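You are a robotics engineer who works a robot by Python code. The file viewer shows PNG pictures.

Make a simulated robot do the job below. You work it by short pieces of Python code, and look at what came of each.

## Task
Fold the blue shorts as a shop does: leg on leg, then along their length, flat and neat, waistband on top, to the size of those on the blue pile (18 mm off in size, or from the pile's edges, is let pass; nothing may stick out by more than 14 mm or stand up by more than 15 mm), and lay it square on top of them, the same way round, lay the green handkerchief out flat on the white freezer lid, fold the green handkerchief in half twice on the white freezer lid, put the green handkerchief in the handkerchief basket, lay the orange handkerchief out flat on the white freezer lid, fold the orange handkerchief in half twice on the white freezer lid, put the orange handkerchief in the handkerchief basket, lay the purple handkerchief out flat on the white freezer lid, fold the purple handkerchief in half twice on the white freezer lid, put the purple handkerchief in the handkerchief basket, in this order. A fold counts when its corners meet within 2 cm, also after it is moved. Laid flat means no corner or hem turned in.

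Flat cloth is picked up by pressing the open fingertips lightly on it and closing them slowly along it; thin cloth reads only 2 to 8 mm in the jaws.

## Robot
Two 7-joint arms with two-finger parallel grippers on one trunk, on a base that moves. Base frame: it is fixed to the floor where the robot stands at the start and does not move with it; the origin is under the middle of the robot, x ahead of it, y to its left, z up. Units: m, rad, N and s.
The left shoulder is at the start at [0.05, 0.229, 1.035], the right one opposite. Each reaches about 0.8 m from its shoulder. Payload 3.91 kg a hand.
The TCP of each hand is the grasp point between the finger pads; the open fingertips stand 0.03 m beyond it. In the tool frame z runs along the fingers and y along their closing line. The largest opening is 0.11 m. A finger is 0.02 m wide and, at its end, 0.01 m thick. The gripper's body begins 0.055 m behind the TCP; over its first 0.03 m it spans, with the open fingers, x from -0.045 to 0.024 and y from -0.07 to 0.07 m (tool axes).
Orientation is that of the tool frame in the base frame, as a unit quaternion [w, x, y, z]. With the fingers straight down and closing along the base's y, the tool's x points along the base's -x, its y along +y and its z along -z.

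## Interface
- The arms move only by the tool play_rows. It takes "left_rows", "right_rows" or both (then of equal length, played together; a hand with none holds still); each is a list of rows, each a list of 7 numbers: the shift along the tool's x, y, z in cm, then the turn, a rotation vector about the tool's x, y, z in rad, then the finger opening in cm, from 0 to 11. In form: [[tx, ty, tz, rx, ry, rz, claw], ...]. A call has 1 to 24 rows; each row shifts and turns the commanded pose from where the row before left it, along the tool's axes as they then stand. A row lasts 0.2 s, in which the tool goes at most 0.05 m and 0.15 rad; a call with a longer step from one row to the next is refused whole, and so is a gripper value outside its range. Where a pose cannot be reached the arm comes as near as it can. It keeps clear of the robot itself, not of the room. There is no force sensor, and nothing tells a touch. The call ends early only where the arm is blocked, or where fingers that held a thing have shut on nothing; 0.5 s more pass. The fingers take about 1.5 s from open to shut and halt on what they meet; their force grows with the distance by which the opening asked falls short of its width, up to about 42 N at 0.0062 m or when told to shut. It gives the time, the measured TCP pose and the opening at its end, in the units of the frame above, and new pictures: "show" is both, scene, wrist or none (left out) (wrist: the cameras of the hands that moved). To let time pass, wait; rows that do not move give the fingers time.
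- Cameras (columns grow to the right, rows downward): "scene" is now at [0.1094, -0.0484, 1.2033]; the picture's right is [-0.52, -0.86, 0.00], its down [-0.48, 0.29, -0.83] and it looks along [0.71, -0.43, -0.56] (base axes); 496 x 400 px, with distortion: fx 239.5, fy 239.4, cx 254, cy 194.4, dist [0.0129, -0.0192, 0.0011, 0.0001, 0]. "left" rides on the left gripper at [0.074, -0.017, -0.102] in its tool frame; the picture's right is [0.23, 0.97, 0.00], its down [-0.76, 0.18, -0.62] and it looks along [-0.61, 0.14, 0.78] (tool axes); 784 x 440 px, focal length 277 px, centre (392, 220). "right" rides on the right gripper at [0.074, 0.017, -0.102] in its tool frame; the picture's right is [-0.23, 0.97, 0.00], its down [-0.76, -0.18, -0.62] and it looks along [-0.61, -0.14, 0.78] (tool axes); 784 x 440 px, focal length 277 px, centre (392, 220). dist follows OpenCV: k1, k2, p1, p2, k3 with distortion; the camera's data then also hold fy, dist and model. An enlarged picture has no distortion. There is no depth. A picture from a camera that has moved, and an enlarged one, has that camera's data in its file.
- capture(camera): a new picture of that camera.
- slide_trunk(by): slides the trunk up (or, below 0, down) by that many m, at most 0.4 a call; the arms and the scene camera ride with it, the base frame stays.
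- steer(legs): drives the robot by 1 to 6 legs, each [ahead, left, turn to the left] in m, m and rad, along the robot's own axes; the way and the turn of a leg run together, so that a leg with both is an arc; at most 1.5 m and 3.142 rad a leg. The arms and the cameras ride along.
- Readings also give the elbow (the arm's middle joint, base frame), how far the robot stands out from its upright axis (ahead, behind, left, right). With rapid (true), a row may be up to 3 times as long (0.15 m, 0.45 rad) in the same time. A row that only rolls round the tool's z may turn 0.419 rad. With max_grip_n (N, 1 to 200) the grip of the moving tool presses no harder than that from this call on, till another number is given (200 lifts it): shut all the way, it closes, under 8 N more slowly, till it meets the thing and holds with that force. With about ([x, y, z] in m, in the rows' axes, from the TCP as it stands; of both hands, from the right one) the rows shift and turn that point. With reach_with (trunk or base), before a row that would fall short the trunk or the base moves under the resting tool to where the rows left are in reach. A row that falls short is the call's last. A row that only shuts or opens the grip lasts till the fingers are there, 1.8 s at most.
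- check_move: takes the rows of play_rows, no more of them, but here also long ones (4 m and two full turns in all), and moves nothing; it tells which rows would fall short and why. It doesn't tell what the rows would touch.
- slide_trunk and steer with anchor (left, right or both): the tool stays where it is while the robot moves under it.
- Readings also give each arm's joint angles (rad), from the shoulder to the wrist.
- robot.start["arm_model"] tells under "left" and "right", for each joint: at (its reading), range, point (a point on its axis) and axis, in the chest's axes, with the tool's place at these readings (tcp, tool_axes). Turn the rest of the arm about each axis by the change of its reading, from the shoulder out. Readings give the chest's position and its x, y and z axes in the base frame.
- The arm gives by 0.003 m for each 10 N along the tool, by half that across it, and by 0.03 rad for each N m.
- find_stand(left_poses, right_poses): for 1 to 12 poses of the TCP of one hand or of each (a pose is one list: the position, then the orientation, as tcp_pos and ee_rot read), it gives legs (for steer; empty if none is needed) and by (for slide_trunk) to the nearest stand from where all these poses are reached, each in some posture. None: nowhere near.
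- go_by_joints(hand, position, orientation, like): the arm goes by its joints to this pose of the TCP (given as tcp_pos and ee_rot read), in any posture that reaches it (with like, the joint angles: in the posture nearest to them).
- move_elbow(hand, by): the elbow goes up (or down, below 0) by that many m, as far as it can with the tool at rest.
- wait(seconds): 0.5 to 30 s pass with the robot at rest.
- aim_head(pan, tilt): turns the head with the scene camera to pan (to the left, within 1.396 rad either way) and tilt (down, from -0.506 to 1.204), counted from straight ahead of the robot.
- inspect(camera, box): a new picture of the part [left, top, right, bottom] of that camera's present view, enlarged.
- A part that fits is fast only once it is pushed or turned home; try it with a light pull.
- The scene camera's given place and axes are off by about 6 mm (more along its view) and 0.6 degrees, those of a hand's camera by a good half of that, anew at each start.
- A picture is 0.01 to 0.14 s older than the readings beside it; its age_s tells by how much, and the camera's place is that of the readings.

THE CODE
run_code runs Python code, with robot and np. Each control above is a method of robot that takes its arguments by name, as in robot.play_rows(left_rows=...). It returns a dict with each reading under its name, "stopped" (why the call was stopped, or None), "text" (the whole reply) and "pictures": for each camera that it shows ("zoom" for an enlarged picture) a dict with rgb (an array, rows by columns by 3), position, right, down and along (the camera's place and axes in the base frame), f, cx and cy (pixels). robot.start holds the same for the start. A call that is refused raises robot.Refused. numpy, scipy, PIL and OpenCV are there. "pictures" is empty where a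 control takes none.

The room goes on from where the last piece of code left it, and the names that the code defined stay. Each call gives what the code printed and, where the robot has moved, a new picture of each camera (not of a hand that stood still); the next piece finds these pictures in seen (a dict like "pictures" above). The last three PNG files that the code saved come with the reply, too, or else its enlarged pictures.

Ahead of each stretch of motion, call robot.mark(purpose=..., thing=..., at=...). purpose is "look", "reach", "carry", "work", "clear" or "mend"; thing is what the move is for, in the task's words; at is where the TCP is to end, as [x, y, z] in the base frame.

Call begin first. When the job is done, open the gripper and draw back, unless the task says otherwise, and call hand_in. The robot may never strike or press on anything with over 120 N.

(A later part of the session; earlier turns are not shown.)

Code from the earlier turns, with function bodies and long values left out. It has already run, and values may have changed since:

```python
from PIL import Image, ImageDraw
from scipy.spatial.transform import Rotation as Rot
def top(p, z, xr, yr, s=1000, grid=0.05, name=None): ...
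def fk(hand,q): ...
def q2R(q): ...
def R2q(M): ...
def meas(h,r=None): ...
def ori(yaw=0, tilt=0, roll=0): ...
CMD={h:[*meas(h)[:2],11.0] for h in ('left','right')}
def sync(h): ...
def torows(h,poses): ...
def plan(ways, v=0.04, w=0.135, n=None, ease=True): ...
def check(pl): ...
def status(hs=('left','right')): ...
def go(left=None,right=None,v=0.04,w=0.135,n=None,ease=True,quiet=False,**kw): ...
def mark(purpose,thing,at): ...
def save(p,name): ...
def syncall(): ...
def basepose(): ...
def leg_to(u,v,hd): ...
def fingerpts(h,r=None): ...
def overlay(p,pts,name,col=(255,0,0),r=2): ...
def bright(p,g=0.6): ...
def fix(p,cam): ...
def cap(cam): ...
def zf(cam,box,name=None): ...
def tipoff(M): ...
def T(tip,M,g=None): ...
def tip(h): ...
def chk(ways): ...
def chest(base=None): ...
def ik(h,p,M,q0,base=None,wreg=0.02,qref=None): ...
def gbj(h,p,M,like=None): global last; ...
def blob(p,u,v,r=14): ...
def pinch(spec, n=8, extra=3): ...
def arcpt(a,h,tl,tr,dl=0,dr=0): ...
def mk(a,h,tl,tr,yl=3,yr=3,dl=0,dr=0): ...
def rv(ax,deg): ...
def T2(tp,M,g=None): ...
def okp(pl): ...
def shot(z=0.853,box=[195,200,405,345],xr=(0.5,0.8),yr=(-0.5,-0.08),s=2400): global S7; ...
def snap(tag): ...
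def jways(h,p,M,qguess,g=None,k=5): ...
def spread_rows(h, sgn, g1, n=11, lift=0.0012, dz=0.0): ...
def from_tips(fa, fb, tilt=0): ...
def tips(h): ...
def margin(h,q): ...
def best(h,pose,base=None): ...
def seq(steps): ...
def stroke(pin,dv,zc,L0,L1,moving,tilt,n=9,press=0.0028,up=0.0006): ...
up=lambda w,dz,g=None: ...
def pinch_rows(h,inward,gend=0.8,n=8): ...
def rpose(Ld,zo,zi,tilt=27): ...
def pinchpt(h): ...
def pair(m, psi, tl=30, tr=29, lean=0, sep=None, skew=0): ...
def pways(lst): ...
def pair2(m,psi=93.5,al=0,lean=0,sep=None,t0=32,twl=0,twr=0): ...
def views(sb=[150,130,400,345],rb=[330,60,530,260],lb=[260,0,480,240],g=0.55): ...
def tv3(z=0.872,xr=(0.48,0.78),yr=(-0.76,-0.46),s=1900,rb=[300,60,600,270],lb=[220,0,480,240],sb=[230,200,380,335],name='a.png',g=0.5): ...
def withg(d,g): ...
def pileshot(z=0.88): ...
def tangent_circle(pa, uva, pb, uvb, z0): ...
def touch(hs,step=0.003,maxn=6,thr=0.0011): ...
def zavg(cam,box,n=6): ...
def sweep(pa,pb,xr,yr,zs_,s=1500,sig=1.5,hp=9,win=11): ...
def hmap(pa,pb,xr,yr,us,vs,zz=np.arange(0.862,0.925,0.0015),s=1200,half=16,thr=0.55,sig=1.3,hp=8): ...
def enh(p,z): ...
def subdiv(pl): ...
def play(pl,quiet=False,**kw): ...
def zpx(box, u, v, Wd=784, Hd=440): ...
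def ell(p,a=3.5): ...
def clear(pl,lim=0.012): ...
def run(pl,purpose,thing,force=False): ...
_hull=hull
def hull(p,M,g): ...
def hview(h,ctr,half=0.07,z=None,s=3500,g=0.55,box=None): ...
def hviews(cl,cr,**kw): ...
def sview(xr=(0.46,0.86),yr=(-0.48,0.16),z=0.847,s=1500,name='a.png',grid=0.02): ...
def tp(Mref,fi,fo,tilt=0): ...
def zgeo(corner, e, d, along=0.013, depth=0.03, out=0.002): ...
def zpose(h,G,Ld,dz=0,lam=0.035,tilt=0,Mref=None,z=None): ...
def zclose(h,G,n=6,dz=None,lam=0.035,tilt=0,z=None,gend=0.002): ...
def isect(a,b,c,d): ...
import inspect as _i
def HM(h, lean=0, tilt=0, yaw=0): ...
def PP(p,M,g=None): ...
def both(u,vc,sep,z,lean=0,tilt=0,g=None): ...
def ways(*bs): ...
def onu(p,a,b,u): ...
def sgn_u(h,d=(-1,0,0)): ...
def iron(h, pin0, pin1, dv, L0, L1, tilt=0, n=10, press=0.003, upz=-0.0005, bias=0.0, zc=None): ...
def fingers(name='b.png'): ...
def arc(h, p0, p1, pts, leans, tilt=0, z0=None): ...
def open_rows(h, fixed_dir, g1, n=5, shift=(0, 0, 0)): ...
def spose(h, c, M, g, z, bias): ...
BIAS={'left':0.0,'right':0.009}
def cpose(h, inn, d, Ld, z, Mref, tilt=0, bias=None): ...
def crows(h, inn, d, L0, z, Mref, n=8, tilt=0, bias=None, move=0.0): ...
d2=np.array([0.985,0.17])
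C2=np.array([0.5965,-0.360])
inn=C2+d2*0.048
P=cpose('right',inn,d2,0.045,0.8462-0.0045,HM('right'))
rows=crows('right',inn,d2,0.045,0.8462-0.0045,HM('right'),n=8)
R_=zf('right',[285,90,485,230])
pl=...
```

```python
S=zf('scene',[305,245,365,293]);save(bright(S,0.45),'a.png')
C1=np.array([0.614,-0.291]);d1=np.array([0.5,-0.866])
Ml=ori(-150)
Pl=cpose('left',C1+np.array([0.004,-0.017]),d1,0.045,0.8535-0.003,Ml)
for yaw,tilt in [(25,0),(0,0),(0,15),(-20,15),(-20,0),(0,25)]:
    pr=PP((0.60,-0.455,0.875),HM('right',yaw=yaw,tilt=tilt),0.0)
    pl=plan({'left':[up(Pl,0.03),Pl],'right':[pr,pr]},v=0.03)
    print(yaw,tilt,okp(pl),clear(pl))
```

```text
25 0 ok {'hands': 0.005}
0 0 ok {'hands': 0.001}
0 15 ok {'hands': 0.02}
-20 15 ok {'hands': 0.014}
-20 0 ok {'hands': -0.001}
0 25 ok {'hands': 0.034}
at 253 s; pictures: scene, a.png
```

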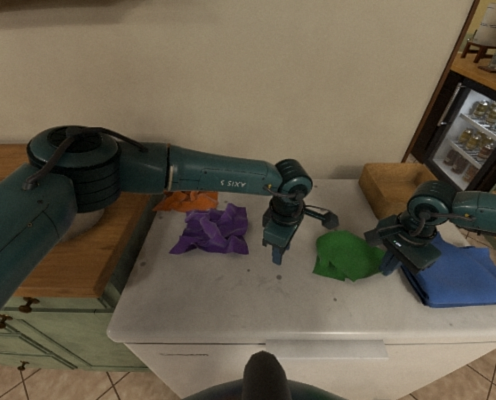

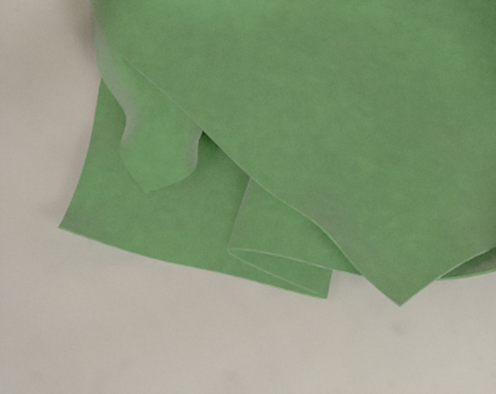

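```python
pr=PP((0.60,-0.455,0.875),HM('right',yaw=20,tilt=15),0.0)
a=cpose('left',(0.618,-0.307),d1,0.045,0.8545-0.003,Ml,bias=-0.05)
d1b=np.array([0.62,-0.785])
b=cpose('left',(0.603,-0.243),d1b,0.045,0.8545-0.003,Ml,bias=-0.05)
pl=seq([({'left':[up(a,0.025),a],'right':[pr,pr]},dict(v=0.02)),({'left':[b]},dict(v=0.012)),({'left':[(b[0]+np.array([0.008,-0.012,0.02]),b[1],b[2])]},dict(n=2))])
run(pl,'work','green handkerchief')
sview(xr=(0.50,0.80),yr=(-0.48,-0.14),s=2000,name='a.png')
Image.fromarray(hview('left',(0.615,-0.25),half=0.07,s=4000)).save('b.png')
```

```text
ok 14 {'hands': 0.017}
right pos [ 0.6025 -0.4618  0.9043] err mm [-0.1  0.5  0.3] rot err 0.004 gap 0.002 q [1.417, 1.117, -1.794, 1.696, -1.415, 1.169, -1.414] elb [ 0.3766 -0.651   1.1929]
left pos [ 0.5984 -0.2384  0.9001] err mm [ 0.4  0.1 -1.4] rot err 0.005 gap 0.036 q [1.501, -0.093, -1.922, 1.288, -1.518, 1.262, -1.091] elb [0.5335 0.0285 1.192 ]
base [ 0.176  -0.1533] 0.0 chest z 1.2202 out [0.5, 0.3, 0.3, 0.56] t 255.9
at 256 s; pictures: scene, right, left, a.png, b.png
```

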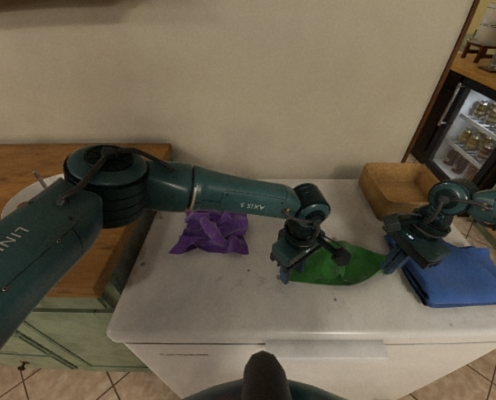

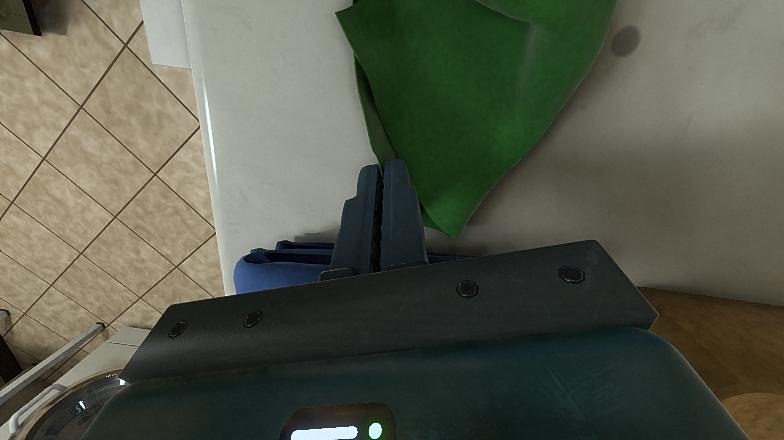

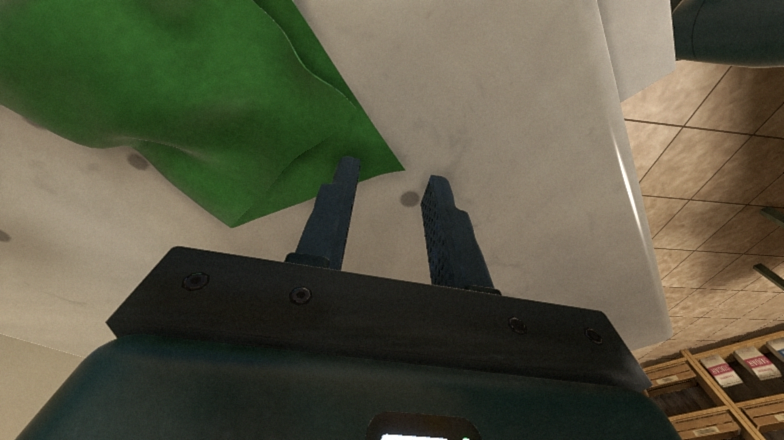

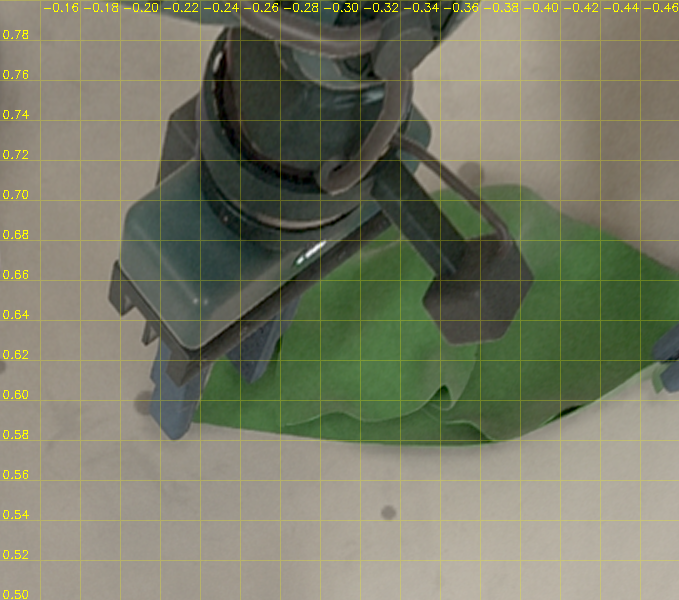

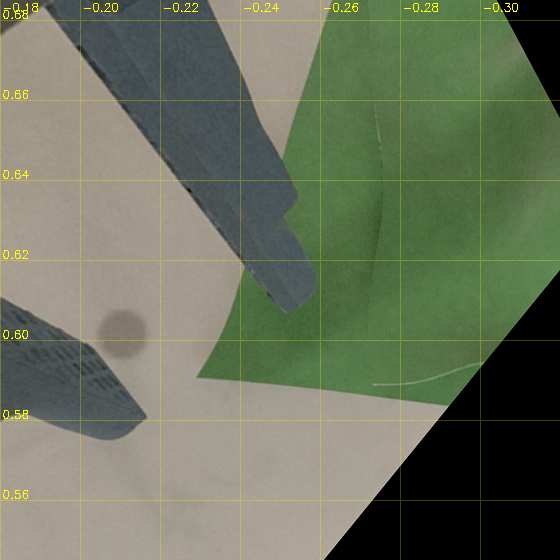

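```python
C1=np.array([0.5905,-0.229]);d1=np.array([0.68,-0.733]);inn=C1+d1*0.046
Ml=CMD['left'][1]
P=cpose('left',inn,d1,0.044,0.8537-0.0045,Ml,bias=0.003)
rows=crows('left',inn,d1,0.044,0.8537-0.0045,Ml,n=8,bias=0.003)
pl=seq([({'left':[up(P,0.012),P]},dict(v=0.013)),({'left':rows},dict(raw=True))])
run(pl,'reach','green handkerchief')
fingers()
```

```text
ok 11 {'hands': 0.049}
left pos [ 0.6183 -0.2581  0.8836] err mm [0.6 0.2 4.6] rot err 0.004 gap 0.0003 q [1.45, -0.155, -1.925, 1.141, -1.545, 1.213, -1.073] elb [0.5283 0.0097 1.1768]
base [ 0.176  -0.1533] 0.0 chest z 1.2206 out [0.5, 0.3, 0.3, 0.56] t 258.4
at 258 s; pictures: scene, left, b.png
```

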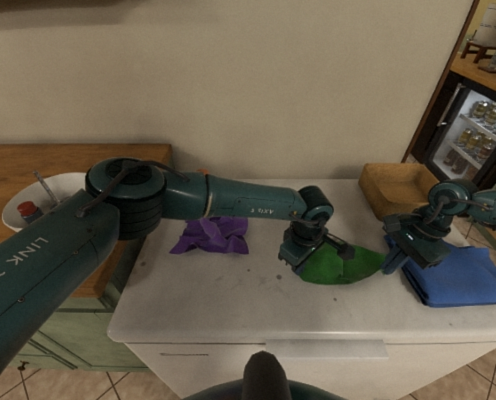

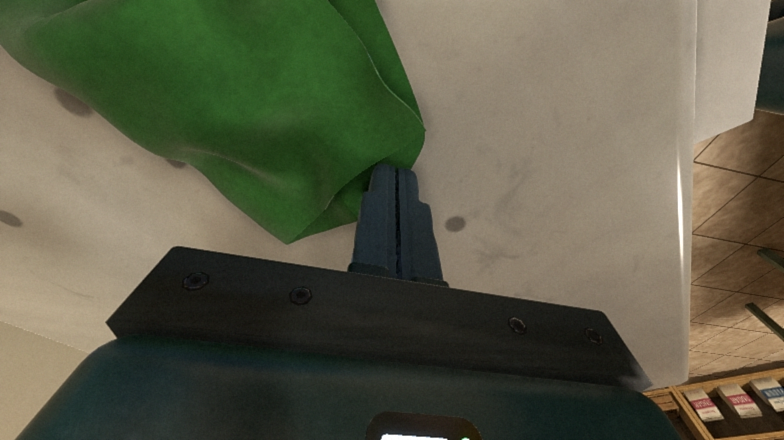

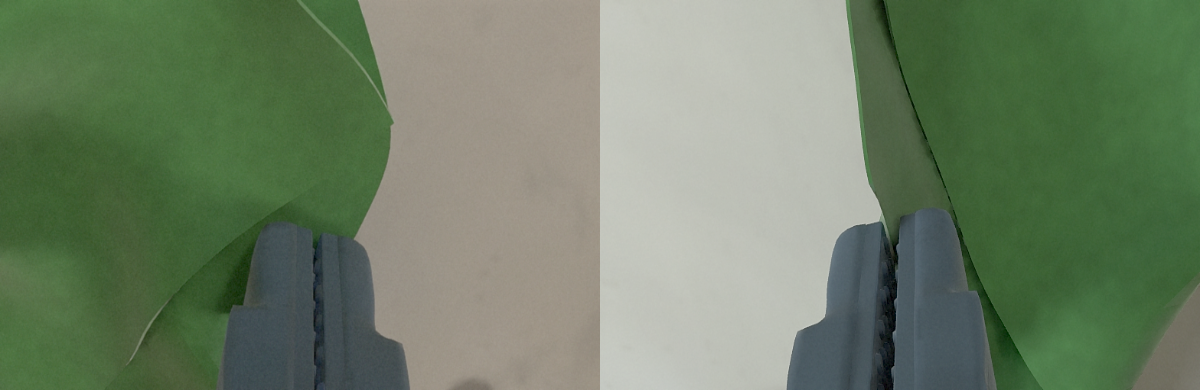

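```python
c=CMD['left']
pl=plan({'left':[up(c,0.014,0.8),up(P,0.026)]},n=5)
run(pl,'mend','green handkerchief')
Image.fromarray(hview('left',(0.615,-0.25),half=0.06,s=4500)).save('b.png')
L_=zf('left',[270,70,500,240]);save(bright(L_,0.5),'a.png')
```

```text
ok 5 {'hands': 0.049}
left pos [ 0.6081 -0.2459  0.9043] err mm [ 1.3  0.7 -0.9] rot err 0.004 gap 0.0345 q [1.52, -0.099, -1.932, 1.278, -1.52, 1.211, -1.009] elb [0.5336 0.0276 1.1981]
base [ 0.176  -0.1533] 0.0 chest z 1.2204 out [0.5, 0.3, 0.3, 0.56] t 259.9
at 260 s; pictures: scene, left, b.png, a.png
```

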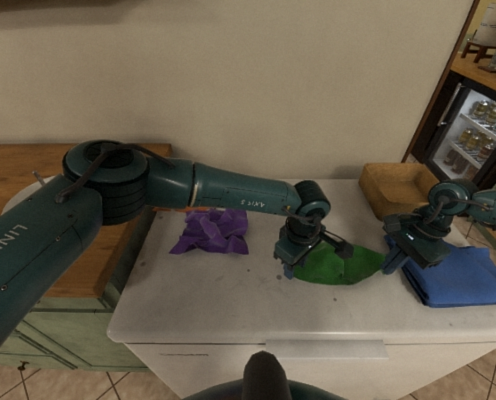

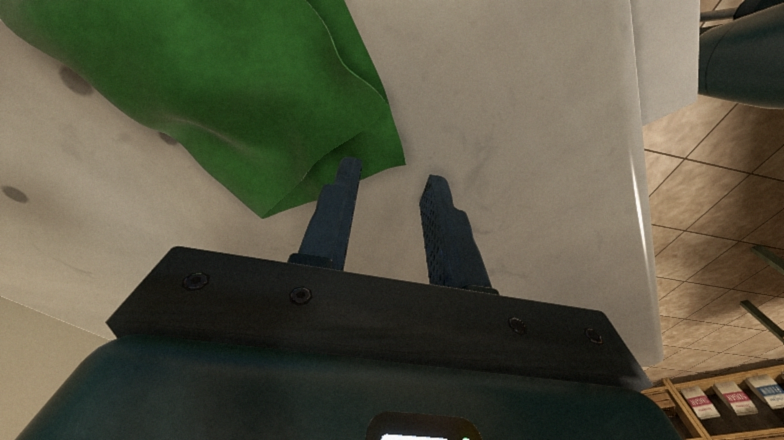

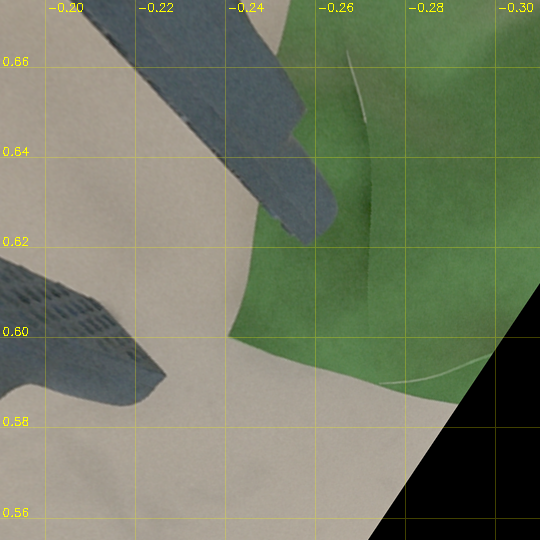

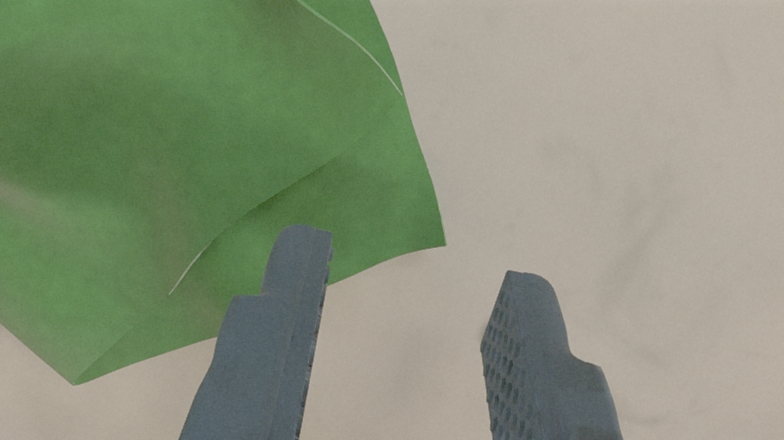

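```python
C1=np.array([0.600,-0.2405]);d1=np.array([0.83,-0.56]);inn=C1+d1*0.047
P=cpose('left',inn,d1,0.044,0.8537-0.005,Ml,bias=-0.008)
rows=crows('left',inn,d1,0.044,0.8537-0.005,Ml,n=8,bias=-0.008)
pl=seq([({'left':[up(P,0.012),P]},dict(v=0.013)),({'left':rows[:3]},dict(raw=True))])
run(pl,'reach','green handkerchief')
L_=zf('left',[290,90,490,230]);save(bright(L_,0.55),'b.png');print(tips('left'))
```

```text
ok 6 {'hands': 0.03}
left pos [ 0.6267 -0.2585  0.8839] err mm [ 0.4 -0.3  5.3] rot err 0.009 gap 0.02 q [1.456, -0.175, -1.943, 1.093, -1.511, 1.208, -0.887] elb [0.5271 0.004  1.1791]
base [ 0.176  -0.1533] 0.0 chest z 1.2205 out [0.51, 0.3, 0.3, 0.56] t 261.5
(array([ 0.6391, -0.2669,  0.8539]), array([ 0.6143, -0.2501,  0.8539]))
at 261 s; pictures: scene, left, b.png
```

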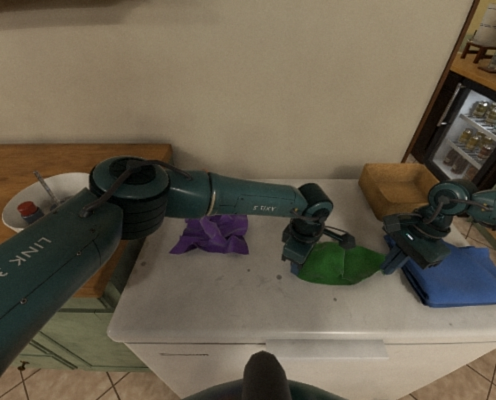

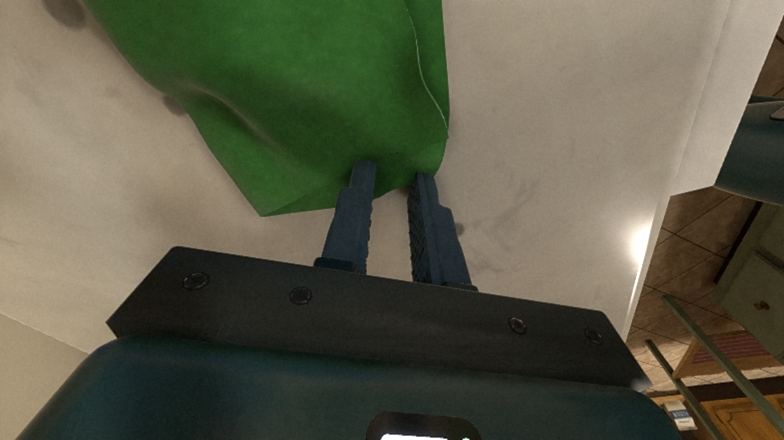

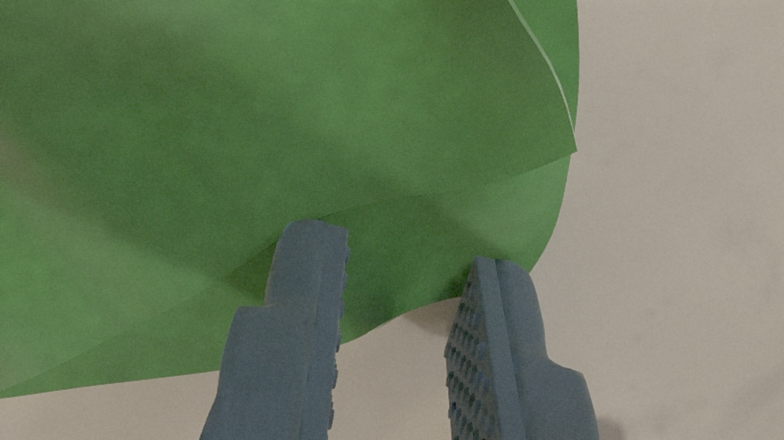

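```python
mark('reach','green handkerchief',rows[-1][0]);play({'left':rows[3:5]})
L_=zf('left',[290,90,490,230]);save(bright(L_,0.55),'b.png');print(tips('left'))
```

```text
left pos [ 0.6296 -0.2605  0.8842] err mm [-0.2  0.1  5.6] rot err 0.008 gap 0.0101 q [1.45, -0.183, -1.937, 1.061, -1.503, 1.213, -0.904] elb [0.526  0.0014 1.1769]
base [ 0.176  -0.1533] 0.0 chest z 1.2204 out [0.51, 0.3, 0.3, 0.56] t 262.0
(array([ 0.6378, -0.2662,  0.8542]), array([ 0.6212, -0.2549,  0.8542]))
at 262 s; pictures: scene, left, b.png
```

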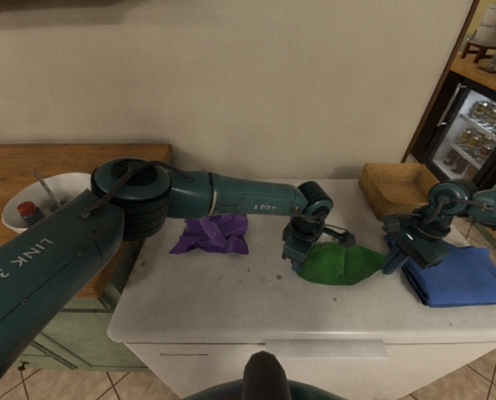

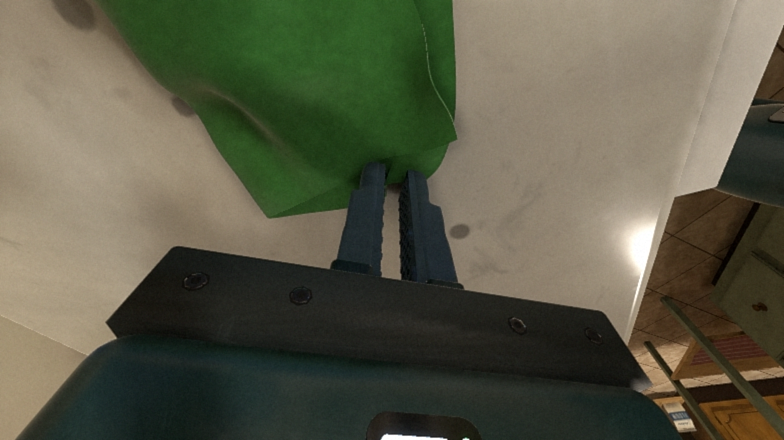

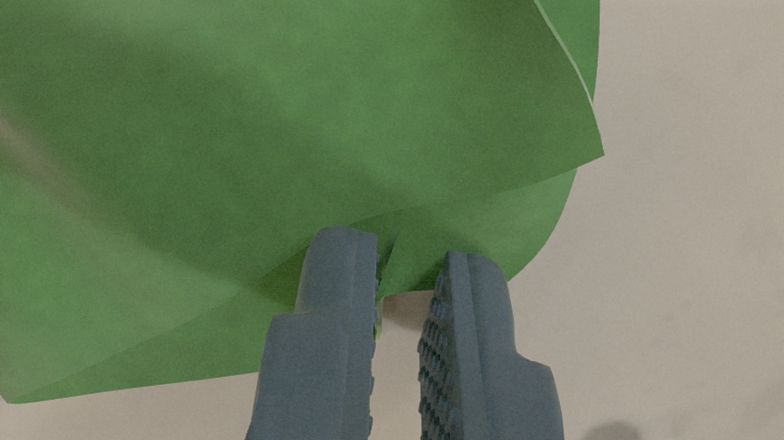

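```python
mark('reach','green handkerchief',rows[-1][0]);play({'left':rows[5:]})
L_=zf('left',[290,90,490,230]);save(bright(L_,0.55),'b.png');print(tips('left'))
```

```text
left pos [ 0.6344 -0.2639  0.8843] err mm [ 0.1 -0.3  5.8] rot err 0.006 gap 0.0017 q [1.443, -0.202, -1.934, 1.021, -1.496, 1.222, -0.929] elb [ 0.5246 -0.0043  1.1761]
base [ 0.176  -0.1533] 0.0 chest z 1.2204 out [0.52, 0.3, 0.3, 0.56] t 263.0
(array([ 0.6392, -0.2671,  0.8543]), array([ 0.6294, -0.2606,  0.8543]))
at 263 s; pictures: scene, left, b.png
```

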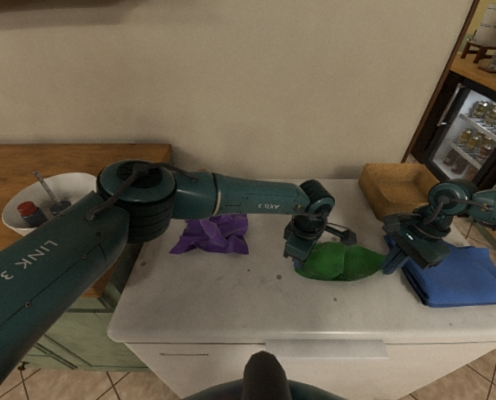

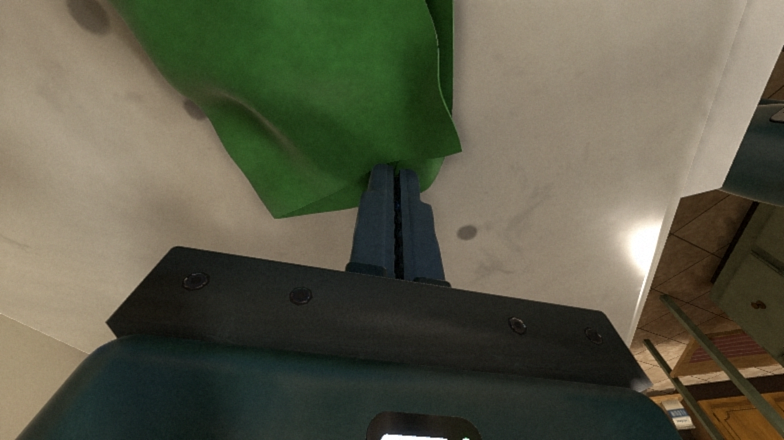

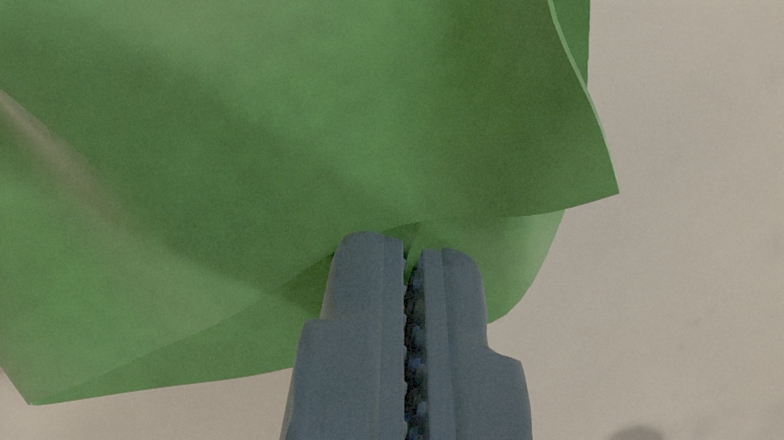

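```python
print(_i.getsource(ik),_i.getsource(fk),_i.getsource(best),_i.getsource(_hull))
def TT(h,u,v,z,M,g=2.0): return T((u,v,z+(0.007 if h=='left' else 0)),M,g)
def test(name,wl,wr):
    pl=plan({'left':wl,'right':wr},v=0.045,w=0.14)
    N=len(pl['left']);idx=np.unique(np.round(np.linspace(0,N-1,min(N,24))).astype(int))
    t=robot.check_move(**{h+'_rows':torows(h,[pl[h][i] for i in idx]) for h in pl})['text']
    print(name,N,clear(pl),t[:400]);print()
# X: first fold sideways, right hand far
test('X right far',[TT('left',0.54,-0.2,0.93,ori(-45,15)),TT('left',0.535,-0.21,0.85,ori(0,20)),TT('left',0.535,-0.31,0.92,ori(0,20)),TT('left',0.535,-0.40,0.85,ori(0,20))],
     [TT('right',0.7,-0.42,0.93,ori(45,0)),TT('right',0.735,-0.21,0.85,ori(0,0)),TT('right',0.735,-0.31,0.92,ori(0,0)),TT('right',0.735,-0.40,0.85,ori(0,0))])
test('Y',[TT('left',0.58,-0.2,0.93,ori(-45,25)),TT('left',0.645,-0.21,0.85,ori(0,45)),TT('left',0.645,-0.31,0.92,ori(0,45)),TT('left',0.645,-0.40,0.85,ori(0,45))],
     [TT('right',0.75,-0.42,0.93,ori(45,0)),TT('right',0.725,-0.21,0.85,ori(0,0)),TT('right',0.725,-0.31,0.92,ori(0,0)),TT('right',0.725,-0.40,0.85,ori(0,0))])
```

```text
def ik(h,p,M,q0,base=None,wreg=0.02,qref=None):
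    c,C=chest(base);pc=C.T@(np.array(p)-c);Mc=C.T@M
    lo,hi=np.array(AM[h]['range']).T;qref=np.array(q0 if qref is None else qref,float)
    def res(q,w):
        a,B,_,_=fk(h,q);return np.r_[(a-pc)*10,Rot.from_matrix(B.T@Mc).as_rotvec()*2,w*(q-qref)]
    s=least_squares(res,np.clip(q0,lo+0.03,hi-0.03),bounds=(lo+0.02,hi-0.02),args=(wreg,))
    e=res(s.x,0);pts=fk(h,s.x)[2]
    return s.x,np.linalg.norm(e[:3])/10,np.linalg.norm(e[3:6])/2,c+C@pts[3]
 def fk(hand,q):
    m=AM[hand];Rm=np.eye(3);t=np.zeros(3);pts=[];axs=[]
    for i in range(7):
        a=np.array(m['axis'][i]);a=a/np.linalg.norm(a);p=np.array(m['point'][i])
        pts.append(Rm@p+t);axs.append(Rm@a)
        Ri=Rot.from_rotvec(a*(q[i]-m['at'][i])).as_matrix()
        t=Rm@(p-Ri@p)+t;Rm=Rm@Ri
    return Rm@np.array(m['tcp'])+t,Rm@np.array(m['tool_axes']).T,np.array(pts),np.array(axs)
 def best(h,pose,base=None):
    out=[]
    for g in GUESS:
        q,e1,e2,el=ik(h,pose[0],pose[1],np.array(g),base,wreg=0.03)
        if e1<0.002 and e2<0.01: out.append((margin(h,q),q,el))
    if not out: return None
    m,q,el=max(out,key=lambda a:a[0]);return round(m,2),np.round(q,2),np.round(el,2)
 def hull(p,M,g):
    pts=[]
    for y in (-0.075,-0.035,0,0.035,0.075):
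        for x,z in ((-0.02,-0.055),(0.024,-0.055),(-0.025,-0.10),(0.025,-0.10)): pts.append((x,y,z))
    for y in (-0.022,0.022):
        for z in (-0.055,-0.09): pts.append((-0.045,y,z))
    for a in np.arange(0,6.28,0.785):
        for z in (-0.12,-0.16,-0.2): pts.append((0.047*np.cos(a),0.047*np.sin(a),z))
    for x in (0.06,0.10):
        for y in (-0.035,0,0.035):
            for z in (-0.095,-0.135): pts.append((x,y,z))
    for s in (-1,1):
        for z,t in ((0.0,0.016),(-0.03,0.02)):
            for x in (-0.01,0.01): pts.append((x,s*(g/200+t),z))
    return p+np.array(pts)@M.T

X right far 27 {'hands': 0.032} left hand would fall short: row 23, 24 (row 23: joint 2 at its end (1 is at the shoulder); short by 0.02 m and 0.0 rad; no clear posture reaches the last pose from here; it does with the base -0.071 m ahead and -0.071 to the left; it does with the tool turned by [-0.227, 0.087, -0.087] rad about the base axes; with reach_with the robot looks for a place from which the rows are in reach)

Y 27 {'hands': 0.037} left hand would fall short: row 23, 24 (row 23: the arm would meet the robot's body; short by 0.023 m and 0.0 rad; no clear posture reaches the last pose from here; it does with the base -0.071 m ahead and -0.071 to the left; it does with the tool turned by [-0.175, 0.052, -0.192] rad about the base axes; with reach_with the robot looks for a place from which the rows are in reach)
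at 263 s; pictures: scene
```

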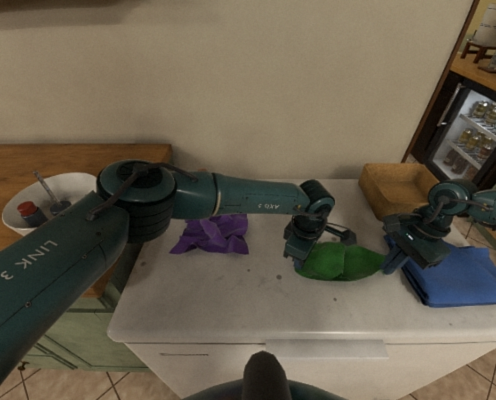

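```python
def both2(u,vc,sep,z,lean=0,yl=0,yr=0,g=None,du=0):
    # as both(), with each hand turned about its fingers by yl / yr
    f=lambda h,y:rv([0,1,0],-lean)@rv([0,0,1],y)@HM(h)
    return {'left':PP((u+du,vc+sep/2,z+0.0065),f('left',yl),g),'right':PP((u,vc-sep/2,z),f('right',yr),g)}
VC=-0.272
pl=plan(ways(both2(0.585,-0.35,0.204,0.93,3,-25,28,du=0.015),both2(0.60,-0.30,0.206,1.09,18,-18,32),both2(0.68,-0.28,0.208,1.14,26,-18,35),both2(0.79,VC,0.208,1.125,30,-18,35)),v=0.035)
run(pl,'mend','green handkerchief')
robot.wait(seconds=0.5)
S=zf('scene',[245,100,385,215]);save(bright(S,0.7),'a.png')
```

```text
ok 14 {'hands': 0.011}
left pos [ 0.7745 -0.1679  1.157 ] err mm [-0.5  0.1 -0.5] rot err 0.002 gap 0.0017 q [1.93, 0.096, -1.789, 1.211, -1.648, 1.299, -0.738] elb [0.5207 0.0865 1.3239]
right pos [ 0.7744 -0.3762  1.1516] err mm [-0.6 -0.2  0.6] rot err 0.003 gap 0.002 q [1.826, 0.747, -1.635, 1.553, -1.77, 1.321, -1.344] elb [ 0.4593 -0.5778  1.279 ]
base [ 0.176  -0.1533] 0.0 chest z 1.2193 out [0.63, 0.3, 0.31, 0.49] t 266.3
at 267 s; pictures: scene, right, left, a.png
```

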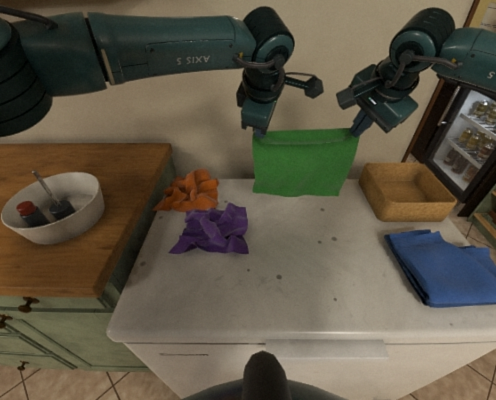

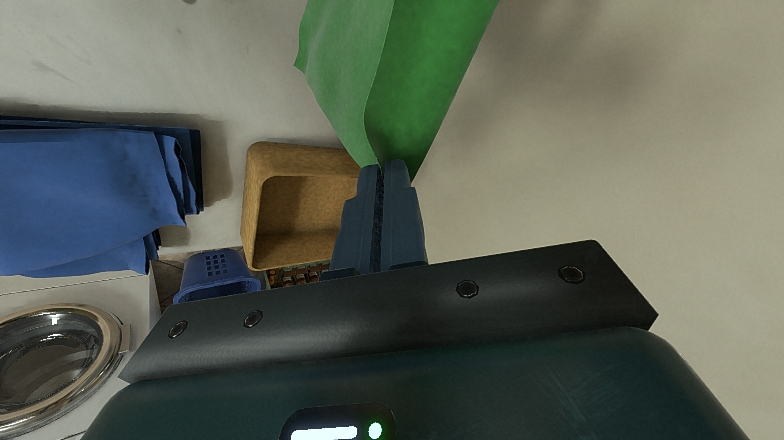

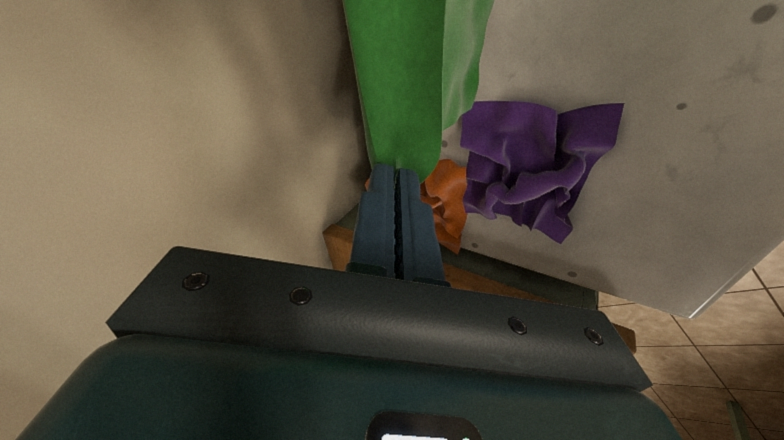

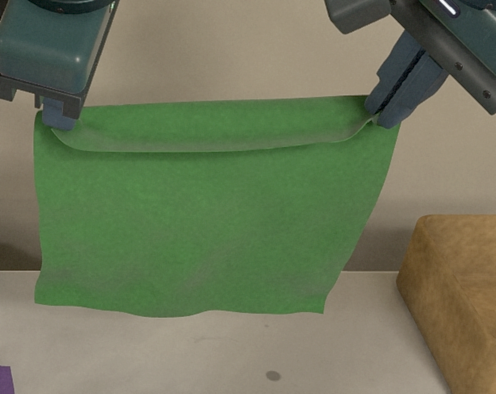

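```python
pl=plan(ways(both2(0.785,VC,0.208,1.07,28,-18,35),both2(0.715,VC,0.208,0.995,20,-18,35),both2(0.615,VC,0.208,0.92,6,-18,35),both2(0.542,VC,0.208,0.882,-8,-18,35)),v=0.026)
pl=seq([(pl,dict(raw=True)),(ways(both2(0.548,VC,0.208,0.866,-6,-18,35),both2(0.553,VC,0.208,0.853,-2,-18,35),both2(0.547,VC,0.208,0.850,0,-18,35)),dict(n=4))])
run(pl,'work','green handkerchief')
pl={h:open_rows(h,(-1,0,0),2.0,n=3,shift=(0,0,0.004)) for h in ('left','right')}
il=iron('left',(0.588,-0.182),(0.590,-0.182),(-1,0.10),0.016,0.095,tilt=4);ir=iron('right',(0.588,-0.367),(0.590,-0.367),(-1,-0.12),0.016,0.095,tilt=4,bias=0.008)
pl=seq([(pl,dict(raw=True)),({'left':[up(pl['left'][-1],0.02),up(il[0],0.028)],'right':[up(pl['right'][-1],0.02),up(ir[0],0.028)]},dict(v=0.02))])
run(pl,'clear','green handkerchief')
sview(xr=(0.46,0.82),yr=(-0.46,-0.10),s=1800,name='a.png')
hviews((0.55,-0.19),(0.55,-0.36),half=0.06,s=4000)
```

```text
ok 18 {'hands': 0.019}
right pos [ 0.5472 -0.3752  0.8807] err mm [0.2 0.8 0.7] rot err 0.004 gap 0.002 q [1.407, 0.951, -1.897, 2.039, -1.88, 1.21, -1.023] elb [ 0.4177 -0.623   1.1819]
left pos [ 0.5466 -0.1683  0.8864] err mm [-0.4 -0.3 -0.1] rot err 0.003 gap 0.0017 q [1.536, 0.152, -1.998, 1.726, -1.677, 1.147, -0.281] elb [0.5372 0.1051 1.201 ]
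base [ 0.176  -0.1533] 0.0 chest z 1.22 out [0.43, 0.3, 0.32, 0.54] t 273.2
ok 8 {'hands': 0.004}
right pos [ 0.5837 -0.3689  0.9036] err mm [-0.4  0.7  0.3] rot err 0.004 gap 0.0055 q [1.414, 0.876, -1.785, 1.829, -1.611, 1.309, -0.738] elb [ 0.4364 -0.6069  1.1829]
left pos [ 0.5837 -0.1793  0.9092] err mm [-0.1  0.2 -0.6] rot err 0.004 gap 0.0067 q [1.515, 0.161, -1.894, 1.531, -1.475, 1.203, -0.323] elb [0.5367 0.107  1.1969]
base [ 0.176  -0.1533] 0.0 chest z 1.22 out [0.48, 0.3, 0.32, 0.52] t 275.6
at 276 s; pictures: scene, right, left, a.png, b.png
```

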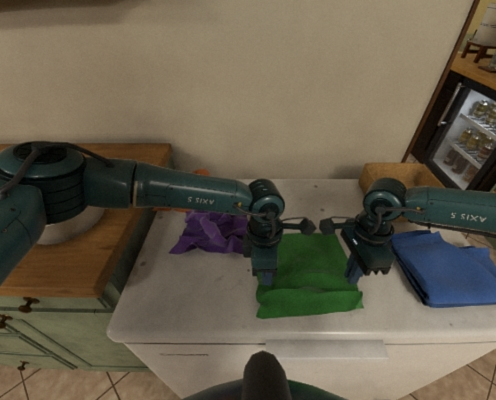

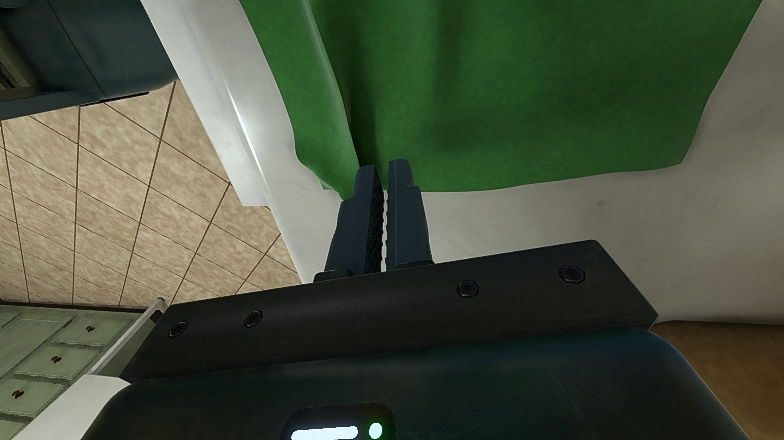

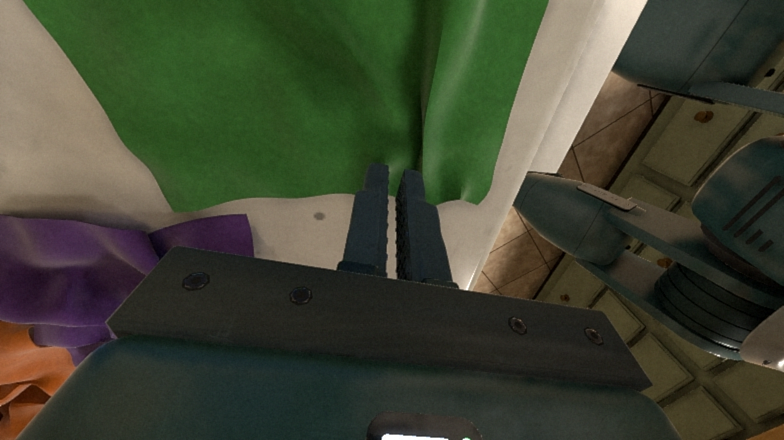

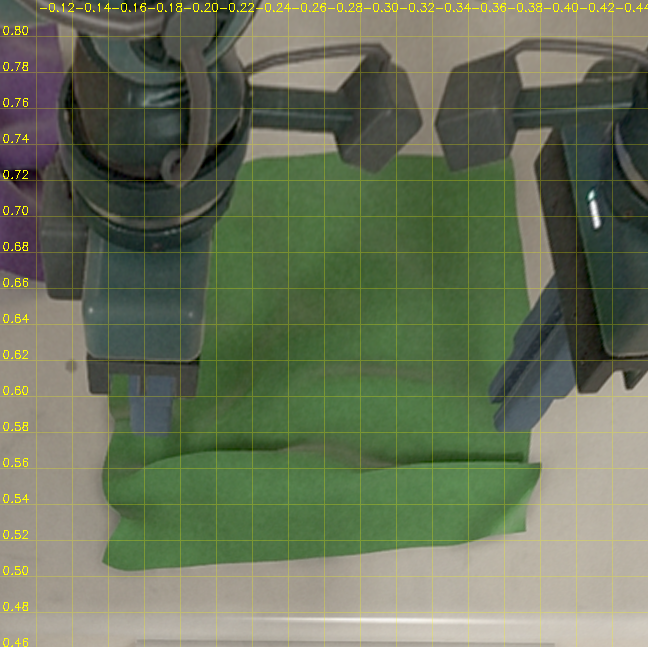

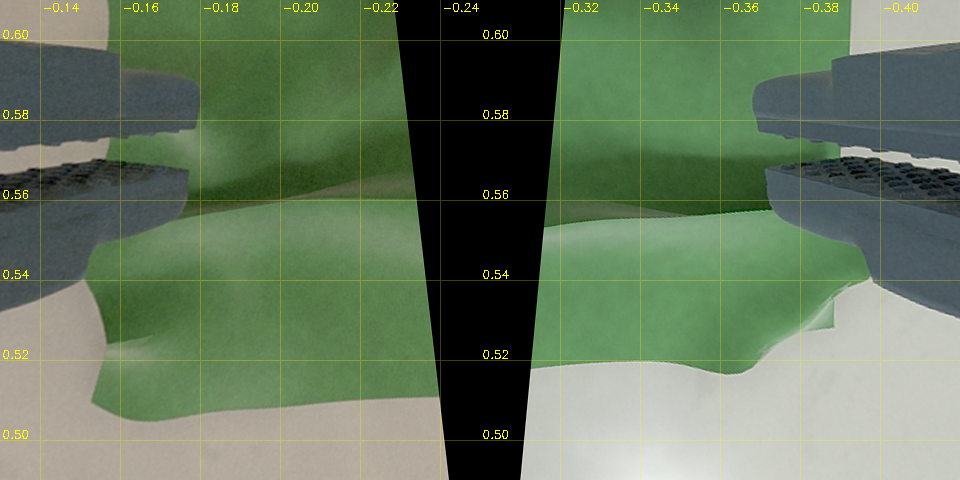

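```python
il=iron('left',(0.594,-0.180),(0.612,-0.178),(-1,0.08),0.016,0.112,tilt=7,n=11);ir=iron('right',(0.594,-0.367),(0.616,-0.369),(-1,-0.10),0.016,0.112,tilt=7,n=11,bias=0.008)
pl=seq([({'left':[up(il[0],0.02),il[0]],'right':[up(ir[0],0.02),ir[0]]},dict(v=0.016)),({'left':il[1:],'right':ir[1:]},dict(raw=True))])
run(pl,'work','green handkerchief')
# lift off to above the near corners
hl=PP((0.535,-0.177,0.8535+0.03),HM('left',yaw=-30),4.0);hr=PP((0.535,-0.37,0.847+0.03),HM('right',yaw=30),4.0)
pl=plan({'left':[up(il[-1],0.018,9.5),hl],'right':[up(ir[-1],0.018,9.5),hr]},n=7)
run(pl,'clear','green handkerchief');robot.wait(seconds=0.6)
sview(xr=(0.46,0.82),yr=(-0.46,-0.10),s=1800,name='a.png')
hviews((0.54,-0.18),(0.54,-0.37),half=0.06,s=4000)
```

```text
ok 13 {'hands': 0.022}
right pos [ 0.5619 -0.3778  0.8779] err mm [0.3 0.4 1.3] rot err 0.007 gap 0.1021 q [1.36, 0.979, -1.836, 1.943, -1.752, 1.134, -0.684] elb [ 0.4091 -0.6282  1.1772]
left pos [ 0.5589 -0.1709  0.8846] err mm [ 1.8 -0.9  2. ] rot err 0.017 gap 0.1018 q [1.501, 0.223, -1.974, 1.716, -1.684, 1.044, -0.127] elb [0.5329 0.1268 1.1931]
base [ 0.1761 -0.1533] 0.0 chest z 1.2217 out [0.46, 0.3, 0.34, 0.54] t 278.5
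ok 7 {'hands': -0.004}
NOT RUN
at 279 s; pictures: scene, right, left, a.png, b.png
```

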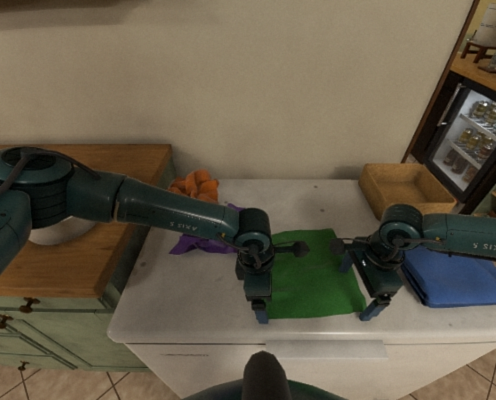

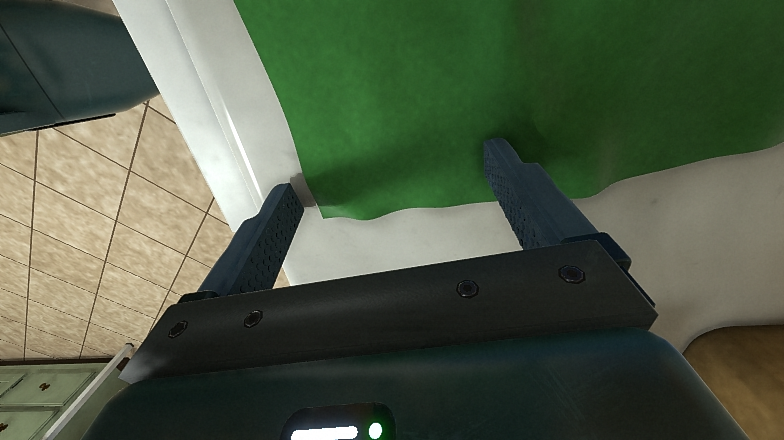

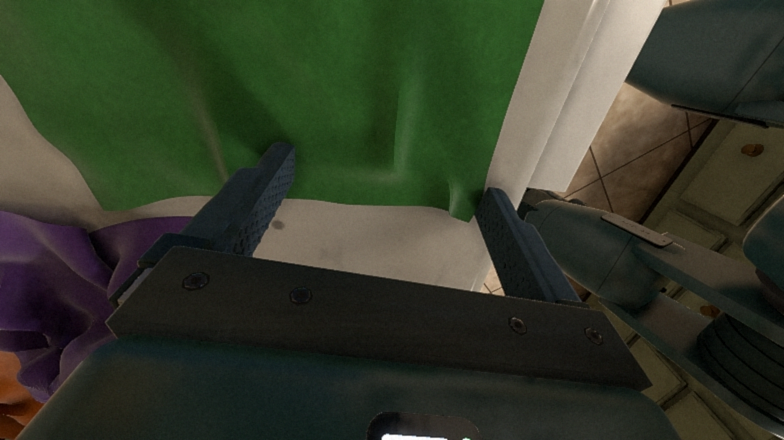

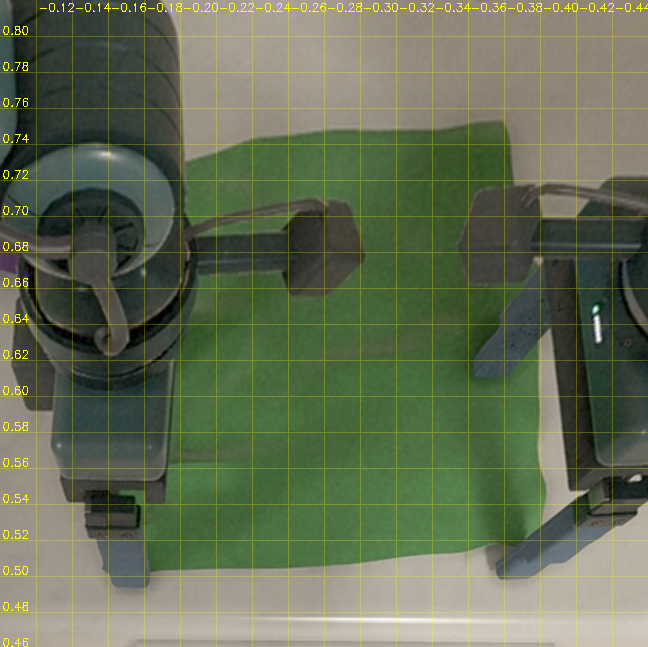

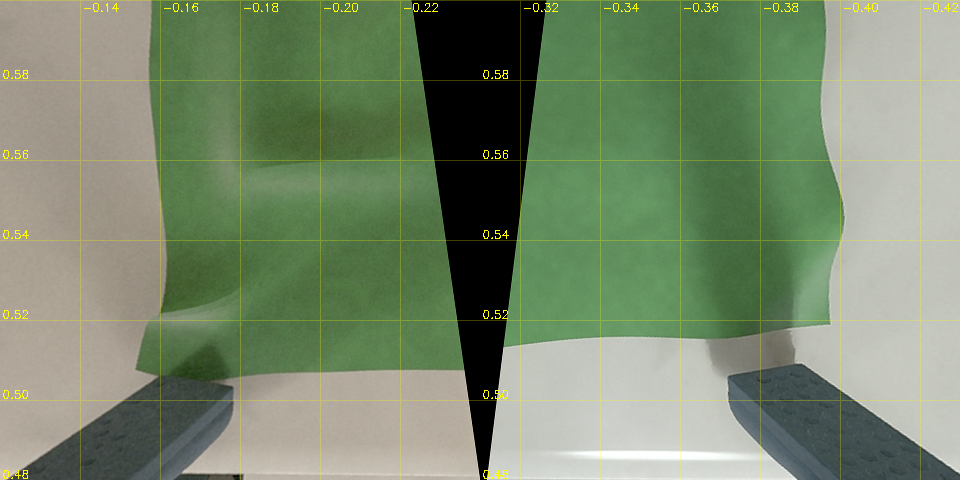

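```python
hl=PP((0.60,-0.165,0.8535+0.05),HM('left',tilt=20),6.0);hr=PP((0.54,-0.375,0.847+0.035),HM('right',tilt=5,yaw=15),4.5)
pl=plan({'left':[up(il[-1],0.018,9.5),hl],'right':[up(ir[-1],0.018,9.5),hr]},n=7)
run(pl,'clear','green handkerchief');robot.wait(seconds=0.5)
sview(xr=(0.46,0.82),yr=(-0.46,-0.10),s=1800,name='a.png')
L_=zf('left',[100,0,600,281]);save(bright(L_,0.6),'b.png');top(bright(L_,0.55),0.853,(0.48,0.78),(-0.30,-0.10),s=2400,grid=0.02,name='c.png');
```

```text
ok 7 {'hands': 0.037}
left pos [ 0.6002 -0.1548  0.9308] err mm [ 0.2 -0.  -0.9] rot err 0.004 gap 0.06 q [1.508, 0.422, -1.854, 1.745, -1.593, 0.935, -0.262] elb [0.5176 0.186  1.198 ]
right pos [ 0.5402 -0.3769  0.9126] err mm [-0.5  0.7  0.7] rot err 0.003 gap 0.0449 q [1.422, 1.04, -1.82, 2.091, -1.768, 1.222, -0.757] elb [ 0.3969 -0.639   1.1911]
base [ 0.176  -0.1533] 0.0 chest z 1.2217 out [0.48, 0.3, 0.4, 0.55] t 281.0
at 281 s; pictures: scene, right, left, a.png, b.png, c.png
```

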